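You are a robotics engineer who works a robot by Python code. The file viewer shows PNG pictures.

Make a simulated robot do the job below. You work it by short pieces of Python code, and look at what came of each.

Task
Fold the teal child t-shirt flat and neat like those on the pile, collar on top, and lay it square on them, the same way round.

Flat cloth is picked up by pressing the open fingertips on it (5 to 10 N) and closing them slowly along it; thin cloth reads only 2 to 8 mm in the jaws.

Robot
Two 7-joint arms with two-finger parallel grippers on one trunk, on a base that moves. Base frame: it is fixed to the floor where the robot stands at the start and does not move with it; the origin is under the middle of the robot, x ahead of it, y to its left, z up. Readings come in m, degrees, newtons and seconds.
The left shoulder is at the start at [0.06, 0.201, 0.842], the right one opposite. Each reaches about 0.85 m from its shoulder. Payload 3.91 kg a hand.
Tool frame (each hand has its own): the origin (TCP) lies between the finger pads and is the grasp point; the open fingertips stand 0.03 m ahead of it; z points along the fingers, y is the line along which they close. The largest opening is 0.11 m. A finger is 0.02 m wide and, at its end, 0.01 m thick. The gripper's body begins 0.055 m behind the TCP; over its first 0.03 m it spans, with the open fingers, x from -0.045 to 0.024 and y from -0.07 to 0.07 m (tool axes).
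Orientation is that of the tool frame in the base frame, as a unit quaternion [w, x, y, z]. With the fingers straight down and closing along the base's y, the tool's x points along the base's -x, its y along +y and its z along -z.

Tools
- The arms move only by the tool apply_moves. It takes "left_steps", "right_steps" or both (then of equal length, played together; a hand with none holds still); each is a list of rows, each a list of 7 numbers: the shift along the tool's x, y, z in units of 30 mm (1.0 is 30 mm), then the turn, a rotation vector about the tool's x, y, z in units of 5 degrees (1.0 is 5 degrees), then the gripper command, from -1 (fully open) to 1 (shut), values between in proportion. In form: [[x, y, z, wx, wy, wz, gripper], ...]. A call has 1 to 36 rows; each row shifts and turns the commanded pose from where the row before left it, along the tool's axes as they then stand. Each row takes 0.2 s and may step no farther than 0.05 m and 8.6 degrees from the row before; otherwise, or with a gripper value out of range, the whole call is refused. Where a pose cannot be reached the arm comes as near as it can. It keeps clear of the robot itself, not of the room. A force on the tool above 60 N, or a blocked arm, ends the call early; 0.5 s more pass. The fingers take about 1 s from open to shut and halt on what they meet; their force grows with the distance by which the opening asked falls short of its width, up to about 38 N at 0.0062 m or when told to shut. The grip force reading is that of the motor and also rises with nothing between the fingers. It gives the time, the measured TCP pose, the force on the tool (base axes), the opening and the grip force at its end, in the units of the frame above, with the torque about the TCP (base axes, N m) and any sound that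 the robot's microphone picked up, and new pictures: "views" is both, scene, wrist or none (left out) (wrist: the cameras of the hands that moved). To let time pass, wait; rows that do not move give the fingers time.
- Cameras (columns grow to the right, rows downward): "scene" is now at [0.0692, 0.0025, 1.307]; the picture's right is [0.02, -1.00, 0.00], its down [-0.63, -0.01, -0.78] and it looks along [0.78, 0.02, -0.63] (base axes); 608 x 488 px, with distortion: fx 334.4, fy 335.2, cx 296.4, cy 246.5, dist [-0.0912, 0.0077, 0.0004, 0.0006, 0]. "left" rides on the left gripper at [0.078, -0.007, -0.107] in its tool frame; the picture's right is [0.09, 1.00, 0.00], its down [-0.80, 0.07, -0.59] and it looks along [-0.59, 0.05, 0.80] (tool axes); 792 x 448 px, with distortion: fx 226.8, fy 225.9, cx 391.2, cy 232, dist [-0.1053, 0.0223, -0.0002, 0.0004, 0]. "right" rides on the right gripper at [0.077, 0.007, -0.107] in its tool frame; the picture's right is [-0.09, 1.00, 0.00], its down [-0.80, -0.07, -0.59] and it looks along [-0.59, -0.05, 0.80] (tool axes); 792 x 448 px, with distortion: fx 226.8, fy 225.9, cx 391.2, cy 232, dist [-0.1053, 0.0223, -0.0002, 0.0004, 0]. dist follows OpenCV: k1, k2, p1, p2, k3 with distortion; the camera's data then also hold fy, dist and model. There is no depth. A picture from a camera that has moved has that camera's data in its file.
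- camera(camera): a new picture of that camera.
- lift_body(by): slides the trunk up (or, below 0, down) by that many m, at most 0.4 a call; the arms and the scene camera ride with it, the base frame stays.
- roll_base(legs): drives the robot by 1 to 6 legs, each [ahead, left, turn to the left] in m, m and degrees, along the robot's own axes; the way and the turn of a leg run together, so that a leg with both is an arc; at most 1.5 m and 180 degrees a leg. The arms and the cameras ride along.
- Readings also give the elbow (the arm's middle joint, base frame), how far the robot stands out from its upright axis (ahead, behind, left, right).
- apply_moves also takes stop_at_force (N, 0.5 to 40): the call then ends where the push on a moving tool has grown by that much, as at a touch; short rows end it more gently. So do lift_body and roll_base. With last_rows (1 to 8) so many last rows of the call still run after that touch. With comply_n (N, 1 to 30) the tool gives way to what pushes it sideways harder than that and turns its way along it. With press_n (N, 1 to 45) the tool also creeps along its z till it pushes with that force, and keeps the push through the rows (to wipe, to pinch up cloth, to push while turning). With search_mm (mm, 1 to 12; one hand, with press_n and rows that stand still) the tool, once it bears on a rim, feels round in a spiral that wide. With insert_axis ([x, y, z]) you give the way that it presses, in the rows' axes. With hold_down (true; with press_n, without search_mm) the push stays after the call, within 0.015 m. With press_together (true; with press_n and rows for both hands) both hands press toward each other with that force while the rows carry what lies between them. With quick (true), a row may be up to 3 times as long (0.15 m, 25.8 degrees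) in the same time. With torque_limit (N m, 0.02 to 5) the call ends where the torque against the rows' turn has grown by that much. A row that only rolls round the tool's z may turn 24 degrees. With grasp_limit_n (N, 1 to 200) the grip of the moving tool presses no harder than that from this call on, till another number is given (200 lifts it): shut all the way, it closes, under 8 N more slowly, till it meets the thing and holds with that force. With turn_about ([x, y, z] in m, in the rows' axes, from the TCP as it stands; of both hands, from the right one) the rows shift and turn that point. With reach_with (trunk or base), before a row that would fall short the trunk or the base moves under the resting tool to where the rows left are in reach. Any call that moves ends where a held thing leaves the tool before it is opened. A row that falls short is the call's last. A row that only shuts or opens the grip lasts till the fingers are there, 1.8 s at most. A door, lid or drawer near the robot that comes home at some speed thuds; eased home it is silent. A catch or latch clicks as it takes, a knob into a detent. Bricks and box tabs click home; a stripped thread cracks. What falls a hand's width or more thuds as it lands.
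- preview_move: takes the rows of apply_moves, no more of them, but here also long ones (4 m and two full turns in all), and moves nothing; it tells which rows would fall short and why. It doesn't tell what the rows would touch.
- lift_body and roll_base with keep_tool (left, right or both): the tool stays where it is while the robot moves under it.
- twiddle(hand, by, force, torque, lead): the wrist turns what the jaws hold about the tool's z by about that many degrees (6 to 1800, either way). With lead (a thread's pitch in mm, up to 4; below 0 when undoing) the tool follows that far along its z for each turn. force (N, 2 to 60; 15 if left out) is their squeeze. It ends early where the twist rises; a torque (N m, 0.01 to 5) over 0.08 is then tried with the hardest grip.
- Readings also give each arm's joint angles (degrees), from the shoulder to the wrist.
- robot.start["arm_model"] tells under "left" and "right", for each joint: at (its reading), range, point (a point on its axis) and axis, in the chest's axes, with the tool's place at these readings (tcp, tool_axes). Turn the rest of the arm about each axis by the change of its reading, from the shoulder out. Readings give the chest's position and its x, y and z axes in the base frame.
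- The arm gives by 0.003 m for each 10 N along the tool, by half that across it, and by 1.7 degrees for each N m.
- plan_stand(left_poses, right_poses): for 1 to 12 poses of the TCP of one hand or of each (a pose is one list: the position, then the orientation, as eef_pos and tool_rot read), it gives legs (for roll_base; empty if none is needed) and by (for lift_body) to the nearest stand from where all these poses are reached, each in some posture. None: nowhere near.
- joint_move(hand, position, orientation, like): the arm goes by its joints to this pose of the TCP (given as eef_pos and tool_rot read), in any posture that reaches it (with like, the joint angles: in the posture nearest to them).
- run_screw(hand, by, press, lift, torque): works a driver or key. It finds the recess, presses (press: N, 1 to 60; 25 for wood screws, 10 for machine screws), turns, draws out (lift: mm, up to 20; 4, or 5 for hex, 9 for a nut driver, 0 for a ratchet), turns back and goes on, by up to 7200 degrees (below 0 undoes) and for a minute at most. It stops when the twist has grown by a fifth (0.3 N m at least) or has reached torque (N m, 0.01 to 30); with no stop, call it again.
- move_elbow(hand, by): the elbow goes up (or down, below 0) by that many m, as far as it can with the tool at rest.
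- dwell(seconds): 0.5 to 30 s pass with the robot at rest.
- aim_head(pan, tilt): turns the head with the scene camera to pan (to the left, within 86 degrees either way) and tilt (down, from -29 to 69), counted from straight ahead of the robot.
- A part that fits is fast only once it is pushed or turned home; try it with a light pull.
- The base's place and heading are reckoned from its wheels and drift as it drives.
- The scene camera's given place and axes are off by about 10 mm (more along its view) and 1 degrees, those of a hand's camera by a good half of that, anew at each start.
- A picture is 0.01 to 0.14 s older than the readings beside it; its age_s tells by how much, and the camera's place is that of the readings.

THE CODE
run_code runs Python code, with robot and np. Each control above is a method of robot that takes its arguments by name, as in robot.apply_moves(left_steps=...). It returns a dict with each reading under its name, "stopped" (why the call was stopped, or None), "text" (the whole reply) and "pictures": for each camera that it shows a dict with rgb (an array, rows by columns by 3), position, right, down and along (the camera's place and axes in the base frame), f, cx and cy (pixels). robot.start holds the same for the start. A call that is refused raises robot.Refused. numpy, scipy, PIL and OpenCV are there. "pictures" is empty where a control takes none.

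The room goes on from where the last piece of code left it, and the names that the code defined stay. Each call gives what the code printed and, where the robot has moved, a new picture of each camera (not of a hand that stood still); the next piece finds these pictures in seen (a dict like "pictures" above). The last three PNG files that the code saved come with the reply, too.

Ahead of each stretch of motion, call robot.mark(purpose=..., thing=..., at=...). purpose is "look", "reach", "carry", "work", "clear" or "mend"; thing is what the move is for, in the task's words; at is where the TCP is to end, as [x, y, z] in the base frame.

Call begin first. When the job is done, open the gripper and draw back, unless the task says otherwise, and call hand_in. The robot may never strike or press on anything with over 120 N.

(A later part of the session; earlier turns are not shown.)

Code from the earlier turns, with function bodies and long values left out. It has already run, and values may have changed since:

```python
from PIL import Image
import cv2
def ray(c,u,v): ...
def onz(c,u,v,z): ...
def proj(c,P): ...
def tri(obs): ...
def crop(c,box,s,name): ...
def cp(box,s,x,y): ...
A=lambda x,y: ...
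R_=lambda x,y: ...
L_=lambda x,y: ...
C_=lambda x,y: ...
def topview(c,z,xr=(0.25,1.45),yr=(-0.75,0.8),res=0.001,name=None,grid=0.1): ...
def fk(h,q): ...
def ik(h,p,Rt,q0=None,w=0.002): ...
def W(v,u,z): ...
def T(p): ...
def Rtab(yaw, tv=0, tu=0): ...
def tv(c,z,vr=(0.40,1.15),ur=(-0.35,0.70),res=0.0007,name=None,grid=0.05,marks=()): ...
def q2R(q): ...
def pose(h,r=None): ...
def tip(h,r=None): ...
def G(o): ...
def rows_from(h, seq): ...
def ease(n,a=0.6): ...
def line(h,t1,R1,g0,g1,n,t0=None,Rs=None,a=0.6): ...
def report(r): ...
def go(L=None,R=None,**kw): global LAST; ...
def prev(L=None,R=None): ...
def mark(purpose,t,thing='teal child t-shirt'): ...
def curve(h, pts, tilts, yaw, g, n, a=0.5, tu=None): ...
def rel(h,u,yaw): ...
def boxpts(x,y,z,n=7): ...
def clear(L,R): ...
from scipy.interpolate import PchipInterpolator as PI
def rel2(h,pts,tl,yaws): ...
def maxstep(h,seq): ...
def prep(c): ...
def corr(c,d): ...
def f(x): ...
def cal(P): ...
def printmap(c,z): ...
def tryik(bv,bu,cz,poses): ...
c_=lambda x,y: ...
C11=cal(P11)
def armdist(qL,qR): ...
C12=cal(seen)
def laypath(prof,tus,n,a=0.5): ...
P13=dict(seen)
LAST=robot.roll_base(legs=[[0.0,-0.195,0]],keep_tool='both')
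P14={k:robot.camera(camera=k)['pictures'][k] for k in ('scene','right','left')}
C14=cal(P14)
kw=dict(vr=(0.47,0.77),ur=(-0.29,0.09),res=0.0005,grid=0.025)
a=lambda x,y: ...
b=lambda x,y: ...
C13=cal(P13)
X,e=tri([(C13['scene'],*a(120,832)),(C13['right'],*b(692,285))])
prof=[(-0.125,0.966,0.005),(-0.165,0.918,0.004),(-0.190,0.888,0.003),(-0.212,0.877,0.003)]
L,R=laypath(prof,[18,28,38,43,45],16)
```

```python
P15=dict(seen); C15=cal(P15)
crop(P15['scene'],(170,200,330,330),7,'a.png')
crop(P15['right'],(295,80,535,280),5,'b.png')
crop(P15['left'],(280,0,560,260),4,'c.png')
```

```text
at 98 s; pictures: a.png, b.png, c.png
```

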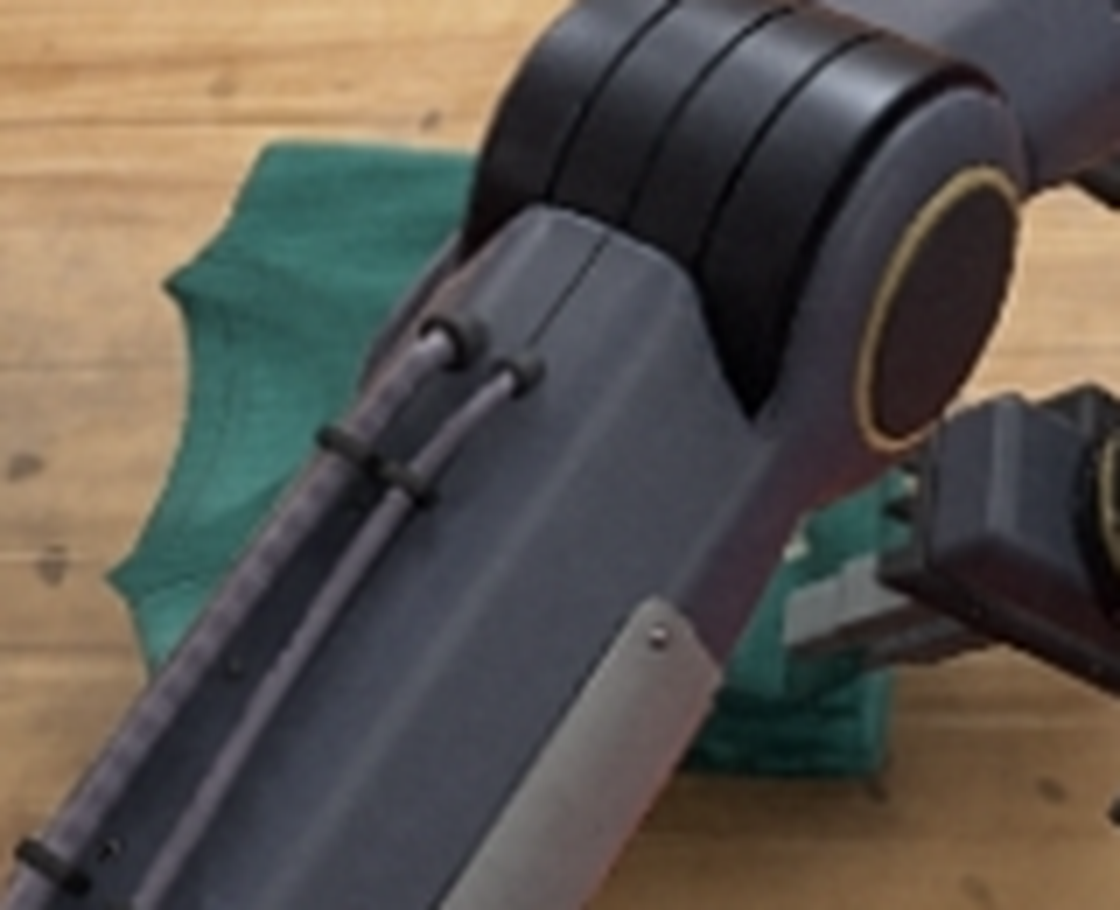

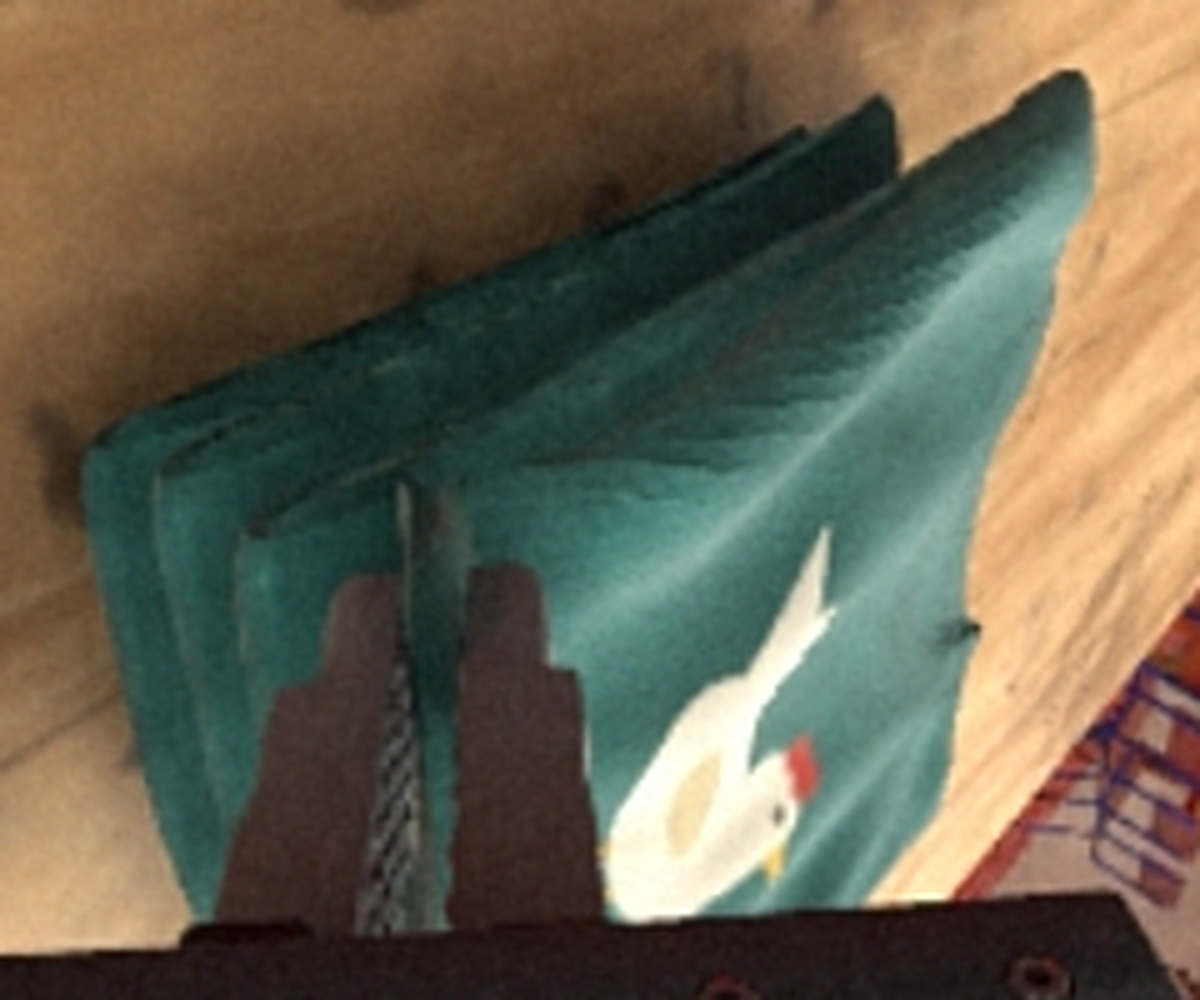

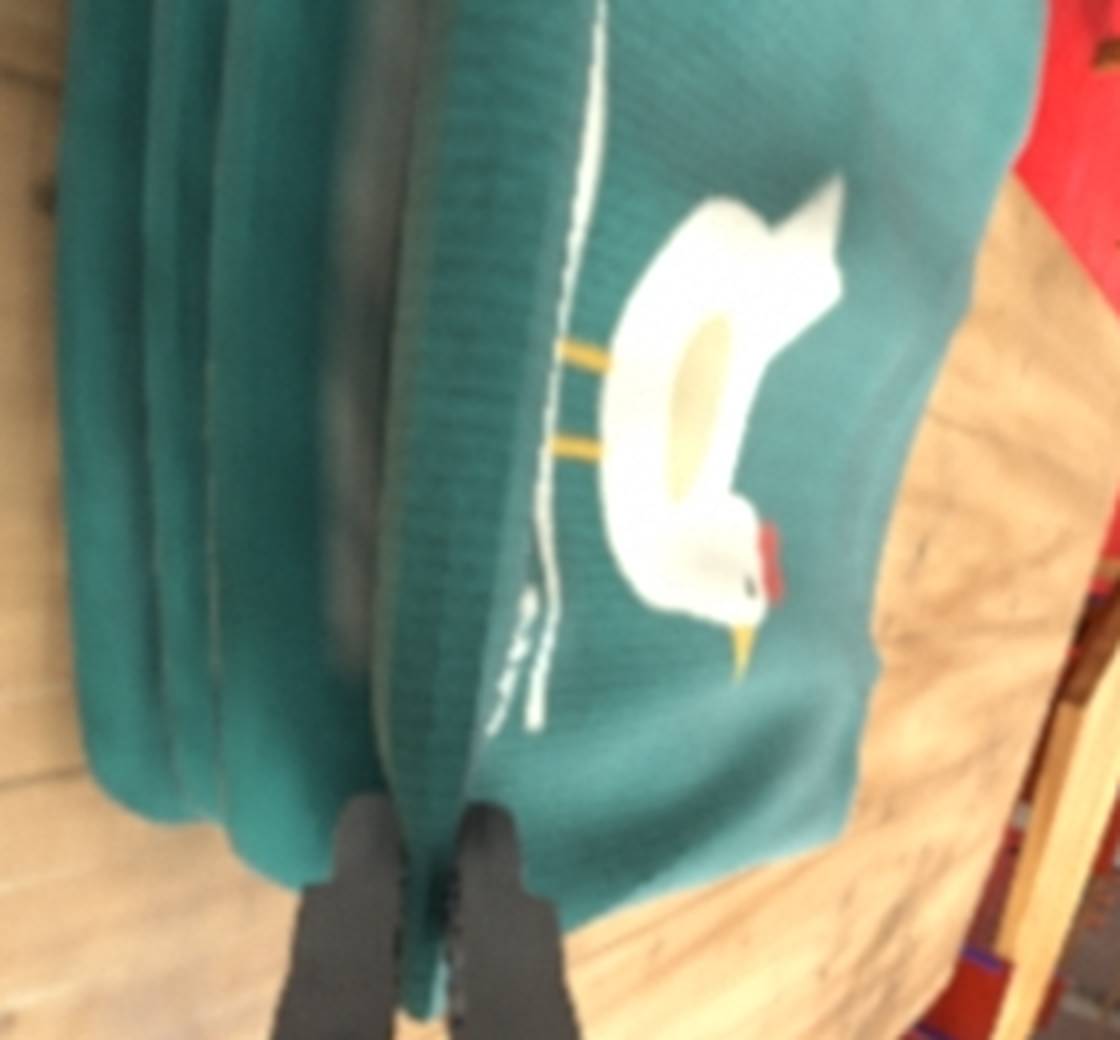

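```python
a=lambda x,y:cp((170,200),7,x,y); b=lambda x,y:cp((295,80),5,x,y); c_=lambda x,y:cp((280,0),4,x,y)
s_,r_,l_=C15['scene'],C15['right'],C15['left']
for n,o in (('far shoulder',[(s_,*a(265,143)),(l_,*c_(843,835)),(r_,*b(940,815))]),('far neck',[(s_,*a(162,283)),(l_,*c_(880,672)),(r_,*b(980,628))]),('near neck',[(s_,*a(105,575)),(r_,*b(1055,290))]),
 ('comb',[(r_,*b(803,765)),(l_,*c_(770,562))]),('tail',[(r_,*b(828,527)),(l_,*c_(840,175))]),('beak',[(r_,*b(773,885)),(l_,*c_(738,688))]),('wing',[(r_,*b(693,802)),(l_,*c_(700,410))])):
    X,e=tri(o); print(n,T(X).round(3),e)
for z in (0.87,0.88,0.89): print('near shoulder',T(onz(r_,*b(1075,72),z)).round(3),'far edge',T(onz(s_,*a(470,155),z)).round(3))
print('pile NL',T(onz(r_,*b(880,95),0.83)).round(3))
```

```text
far shoulder [ 0.736 -0.017  0.887] [0.0015, 0.0005, 0.0018]
far neck [0.685 0.016 0.873] [0.0005, 0.0012, 0.0009]
near neck [0.569 0.016 0.871] [0.0005, 0.0005]
comb [ 0.648 -0.108  0.881] [0.0009, 0.0009]
tail [ 0.572 -0.116  0.883] [0.0007, 0.0007]
beak [ 0.675 -0.126  0.887] [0.0014, 0.0014]
wing [ 0.621 -0.157  0.883] [0.0017, 0.0017]
near shoulder [0.511 0.001 0.87 ] far edge [ 0.742 -0.087  0.87 ]
near shoulder [ 0.505 -0.025  0.88 ] far edge [ 0.734 -0.089  0.88 ]
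near shoulder [ 0.498 -0.052  0.89 ] far edge [ 0.725 -0.091  0.89 ]
pile NL [ 0.518 -0.017  0.83 ]
at 98 s; pictures: none, as the robot has not moved
```

```python
def rel3(h,pts,tvs,tus):
    t0=tip(h); Rn=Rtab(0,tvs[0],tus[0])
    seq=[(t0+[0,0,0.0005],Rn,G(0.019)),(t0+[0,0,0.001],Rn,G(0.021)),(t0+[0,0,0.001],Rn,G(0.021)),(t0+[0,0,0.001],Rn,G(0.022))]
    k=np.array([0,4,7,11,16,24.]); s=np.arange(1,25)
    P_=PI(k,np.array([t0+[0,0,0.001]]+pts))(s); A_=PI(k,tvs)(s); B_=PI(k,tus)(s); O_=PI(k,[0.022,0.028,0.036,0.055,0.08,0.11])(s)
    return seq+[(p,Rtab(0,x,y),G(o)) for p,x,y,o in zip(P_,A_,B_,O_)]
L=rel3('left',[[0.699,-0.232,0.892],[0.698,-0.251,0.914],[0.693,-0.25,0.96],[0.675,-0.14,1.0],[0.64,0.07,1.02]],[-8,-8,-8,-6,-3,0],[45,43,37,24,10,0])
R=rel3('right',[[0.542,-0.231,0.891],[0.541,-0.252,0.913],[0.535,-0.285,0.955],[0.54,-0.335,0.995],[0.56,-0.37,1.02]],[8,8,8,6,3,0],[45,43,37,25,11,0])
print(min(clear(L,R)),maxstep('left',L),maxstep('right',R))
pv=robot.preview_move(left_steps=rows_from('left',L),right_steps=rows_from('right',R))['text']; print(pv)
if pv.startswith('every'):
    mark('clear',L[-1][0]); go(L,R)
```

```text
0.011 (np.float64(0.0316), np.float64(3.58)) (np.float64(0.014), np.float64(3.27))
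every row is in reach
t 108.0 stopped None
left tip [0.6406 0.0709 1.0203] z [-0. -0. -1.] x [-1.    0.01  0.  ] F [-0.3  0.2 -0.5] open 0.11 gf 0.0 q [4.0, 25.0, -1.3, 87.1, -21.1, 67.6, 2.5]
right tip [ 0.5594 -0.3694  1.0203] z [ 0. -0. -1.] x [-1. -0. -0.] F [ 0.2 -0.3  0.1] open 0.11 gf 0.0 q [-0.2, 21.0, 22.4, 106.6, -29.6, 65.0, 37.2]
chest [ 0.152 -0.231  1.091]
["left joints allow a turn about the tool's z of: [190.0, -230.0]", "right joints allow a turn about the tool's z of: [140.0, -240.0]"]
at 108 s; pictures: scene, right, left
```

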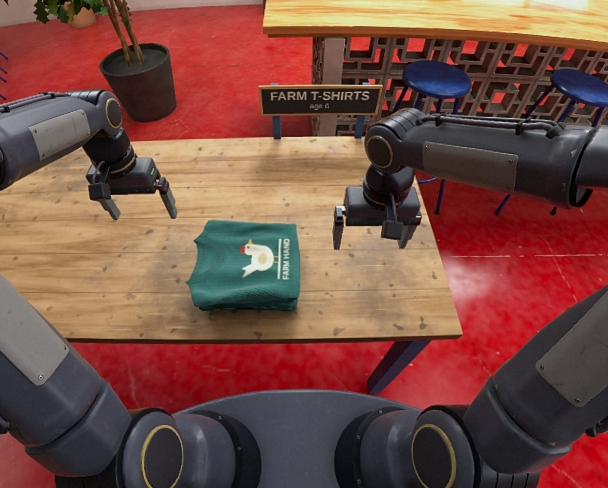

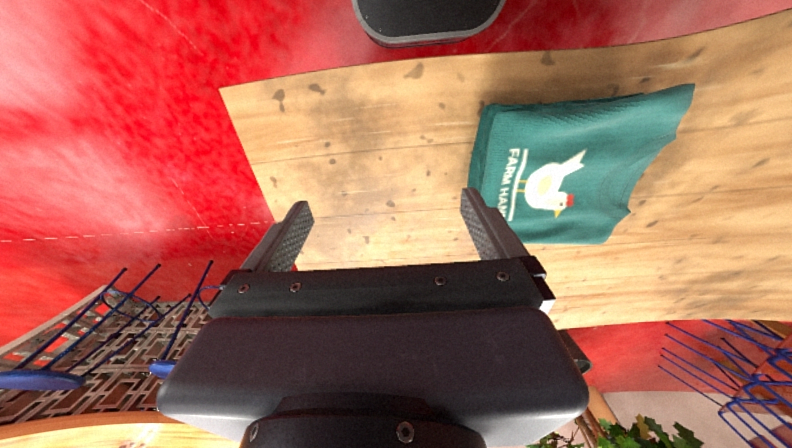

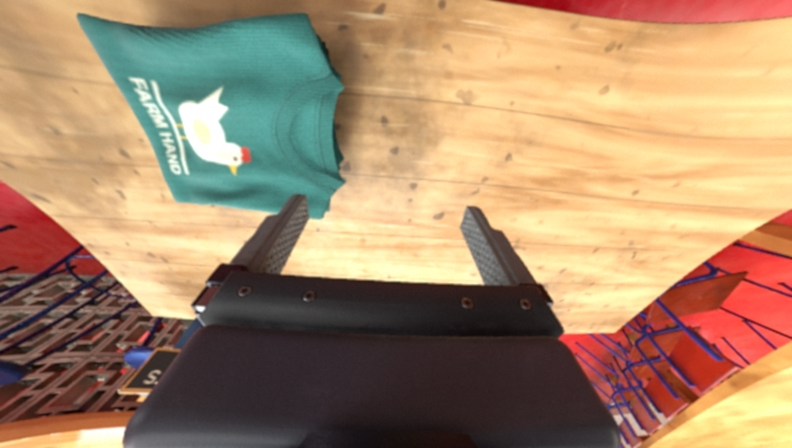

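```python
P16=dict(seen); C16=cal(P16)
pile=[(0.522,-0.015),(0.524,-0.12),(0.526,-0.225),(0.617,-0.235),(0.70,-0.232),(0.711,-0.22),(0.714,-0.12),(0.716,-0.018),(0.668,0.008),(0.563,0.008)]
kw=dict(vr=(0.47,0.77),ur=(-0.29,0.06),res=0.0005,grid=0.025,marks=pile)
Image.fromarray(np.vstack([np.hstack([tv(C16['scene'],0.882,**kw),tv(C16['right'],0.882,**kw)]),np.hstack([tv(C16['left'],0.882,**kw),tv(C12['scene'],0.859,**kw)])])).save('a.png')
crop(P16['scene'],(170,205,320,325),8,'b.png')
im1=Image.fromarray(P16['left']['rgb']).crop((60,0,370,235)).resize((930,705),Image.LANCZOS); im2=Image.fromarray(P16['right']['rgb']).crop((455,45,710,280)).resize((765,705),Image.LANCZOS)
Image.fromarray(np.hstack([np.array(im1),np.array(im2)])).save('c.png')
```

```text
at 108 s; pictures: a.png, b.png, c.png
```

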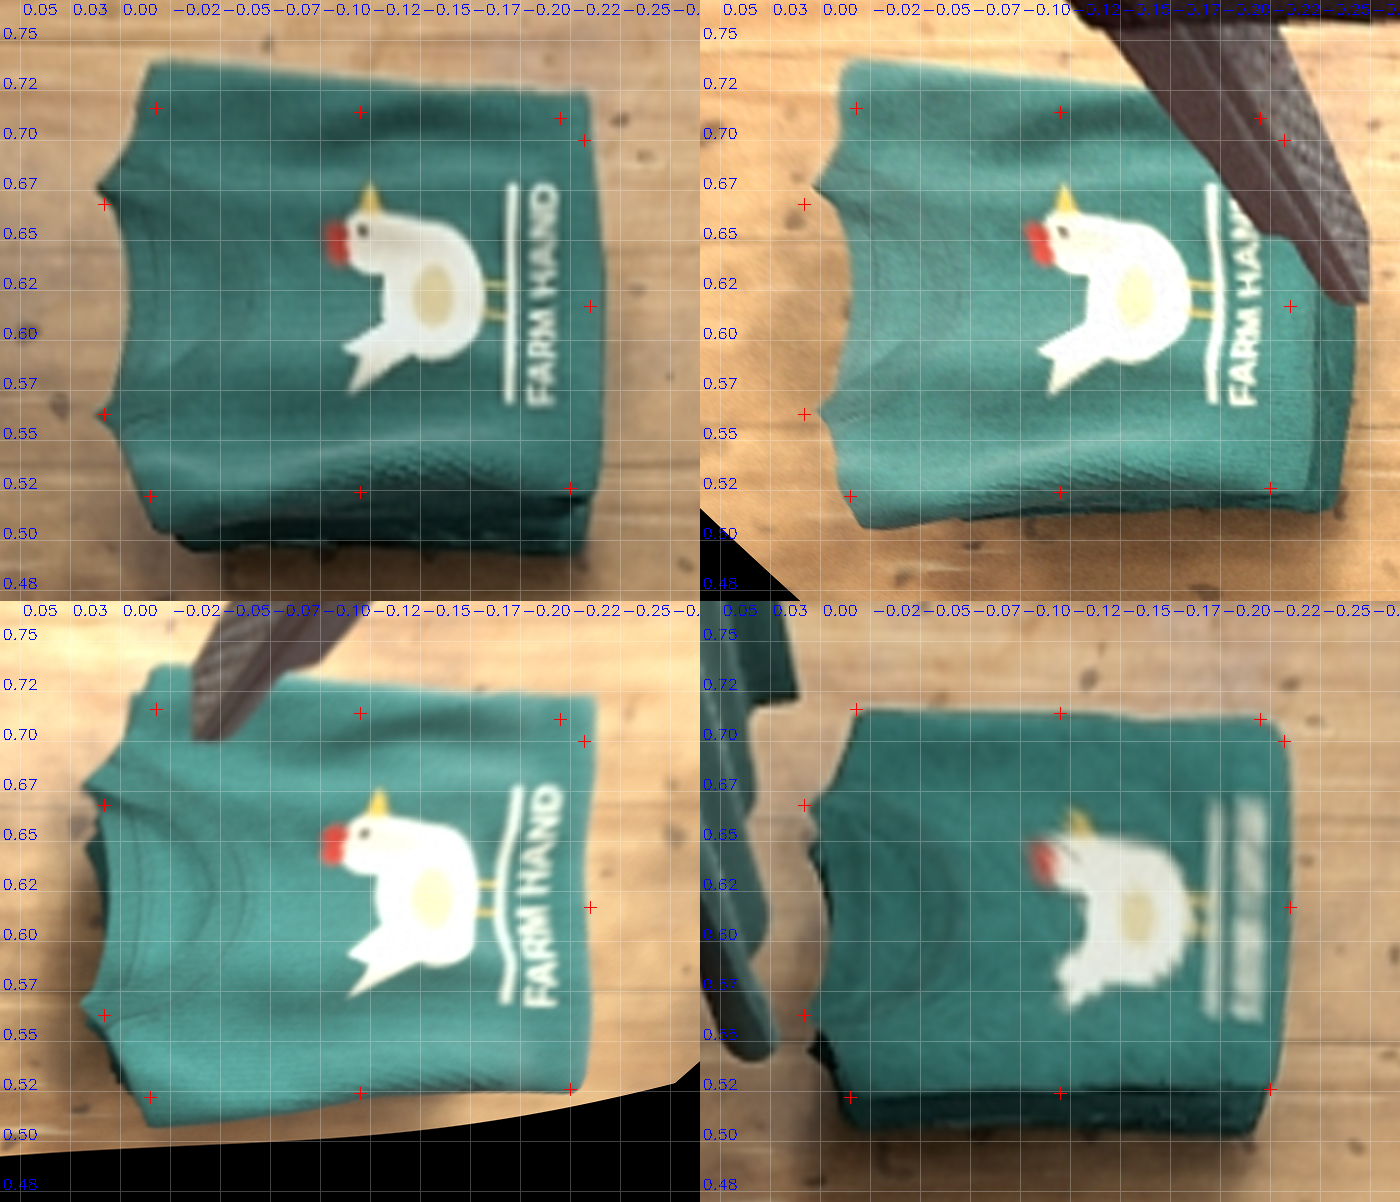

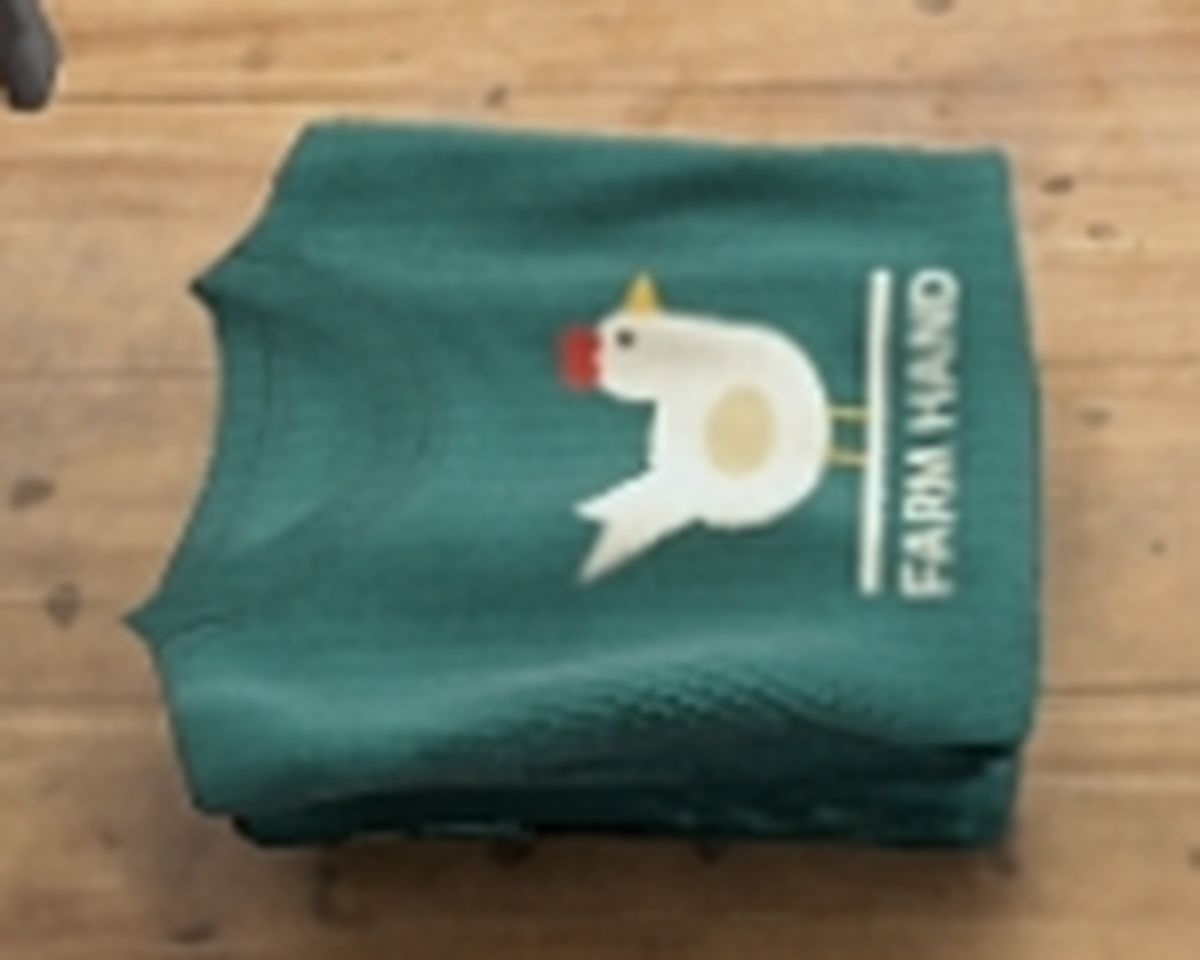

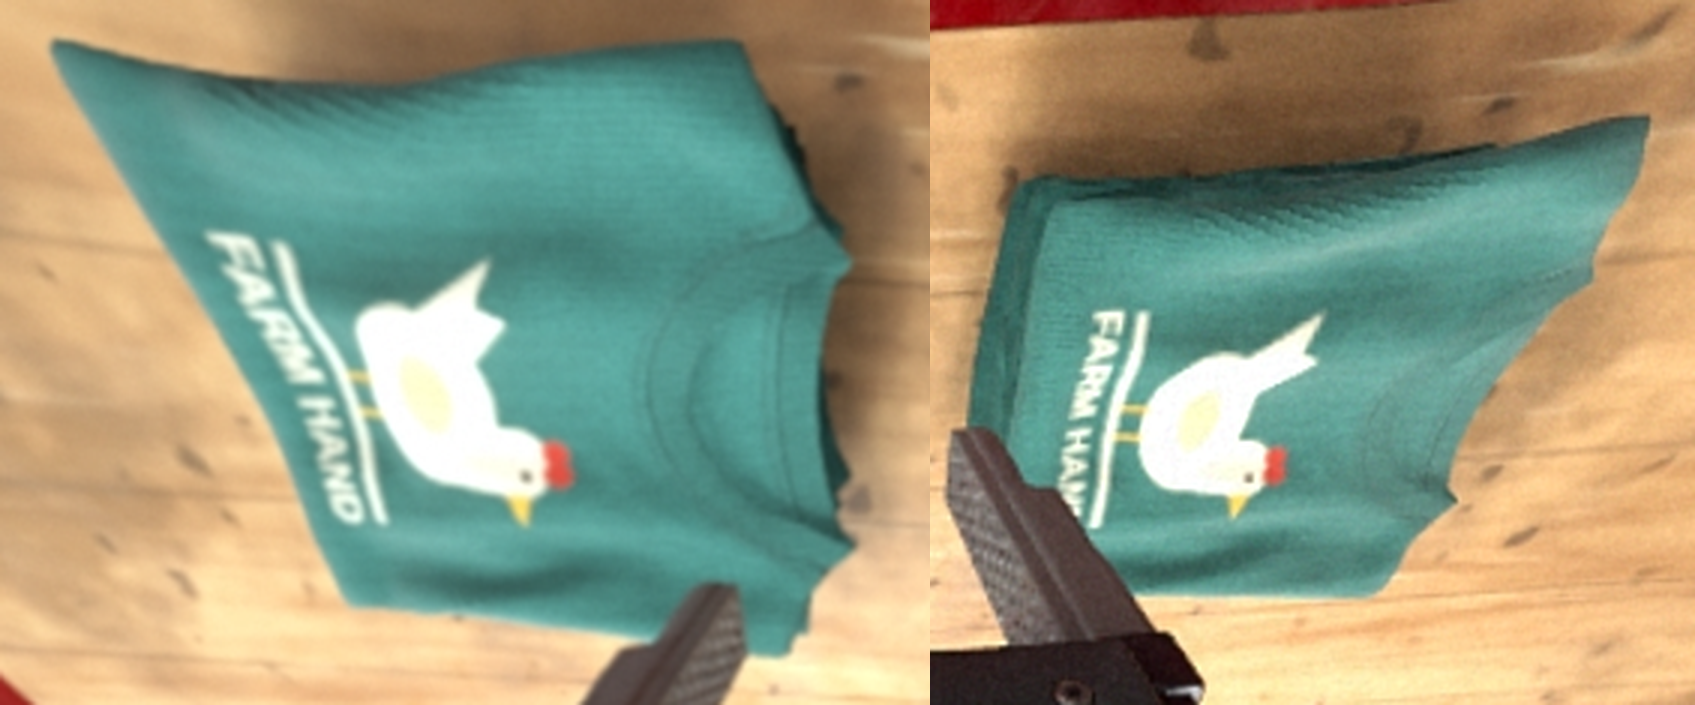

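```python
a=lambda x,y:cp((170,205),8,x,y); l=lambda x,y:cp((60,0),3,x,y); r2=lambda x,y:cp((455,45),3,x-930,y)
s_,r_,l_=C16['scene'],C16['right'],C16['left']
D={'near shoulder':[(s_,*a(197,805)),(l_,*l(742,42)),(r_,*r2(1648,117))],
'far shoulder':[(s_,*a(308,124)),(l_,*l(790,655)),(r_,*r2(1378,595))],
'near neck':[(s_,*a(122,622)),(l_,*l(852,265)),(r_,*r2(1592,280))],
'far neck':[(s_,*a(190,288)),(l_,*l(858,546)),(r_,*r2(1458,503))],
'near fold corner':[(s_,*a(1025,742)),(l_,*l(53,42)),(r_,*r2(1052,205))],
'far fold corner':[(s_,*a(1003,150)),(l_,*l(345,603))],
'bar near':[(s_,*a(871,594)),(l_,*l(279,241)),(r_,*r2(1143,313))],
'bar far':[(s_,*a(881,270)),(l_,*l(381,523)),(r_,*r2(1095,526))],
'wing':[(s_,*a(740,430)),(l_,*l(425,395)),(r_,*r2(1200,420))],
'comb':[(s_,*a(580,356)),(l_,*l(558,465)),(r_,*r2(1274,466))],
'tail':[(s_,*a(582,580)),(l_,*l(490,259)),(r_,*r2(1326,312))],
'legs':[(s_,*a(848,412)),(l_,*l(372,412)),(r_,*r2(1127,437))]}
for n,o in D.items():
    X,e=tri(o); print(n,T(X).round(3),e)
def outline(c,z):
    im=tv(c,z,vr=(0.47,0.77),ur=(-0.29,0.06),res=0.001,grid=0).astype(int)
    m=((im[...,1]>im[...,0]+12)).astype(np.uint8); m=cv2.morphologyEx(m,cv2.MORPH_OPEN,np.ones((3,3),np.uint8))
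    cs,_=cv2.findContours(m,cv2.RETR_EXTERNAL,cv2.CHAIN_APPROX_NONE); k=max(cs,key=cv2.contourArea); return cv2.minAreaRect(k),cv2.contourArea(k)
print('ours',outline(l_,0.88)); print('pile',outline(C11['left'],0.857))
```

```text
near shoulder [ 0.507 -0.015  0.878] [0.001, 0.001, 0.0003]
far shoulder [ 0.736 -0.015  0.884] [0.0011, 0.0011, 0.0009]
near neck [0.569 0.018 0.868] [0.0005, 0.0009, 0.0008]
far neck [0.684 0.017 0.871] [0.0013, 0.0013, 0.0014]
near fold corner [ 0.525 -0.237  0.873] [0.0013, 0.0016, 0.0012]
far fold corner [ 0.719 -0.233  0.887] [0.0007, 0.0007]
bar near [ 0.569 -0.195  0.88 ] [0.0001, 0.0008, 0.0006]
bar far [ 0.676 -0.197  0.885] [0.0002, 0.0004, 0.0006]
wing [ 0.621 -0.156  0.882] [0.0007, 0.0003, 0.0004]
comb [ 0.65  -0.108  0.88 ] [0.0005, 0.0005, 0.0001]
tail [ 0.572 -0.114  0.882] [0.0013, 0.0009, 0.0005]
legs [ 0.63  -0.187  0.877] [0.0007, 0.0006, 0.0003]
ours (((169.93023681640625, 147.85887145996094), (256.1591796875, 233.16213989257812), 0.9166544079780579), 50171.5)
pile (((172.2984619140625, 149.94467163085938), (243.5181427001953, 196.06336975097656), 0.6095066070556641), 44097.5)
at 108 s; pictures: none, as the robot has not moved
```

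Request:
hand_in()

```text
Handed in.
```

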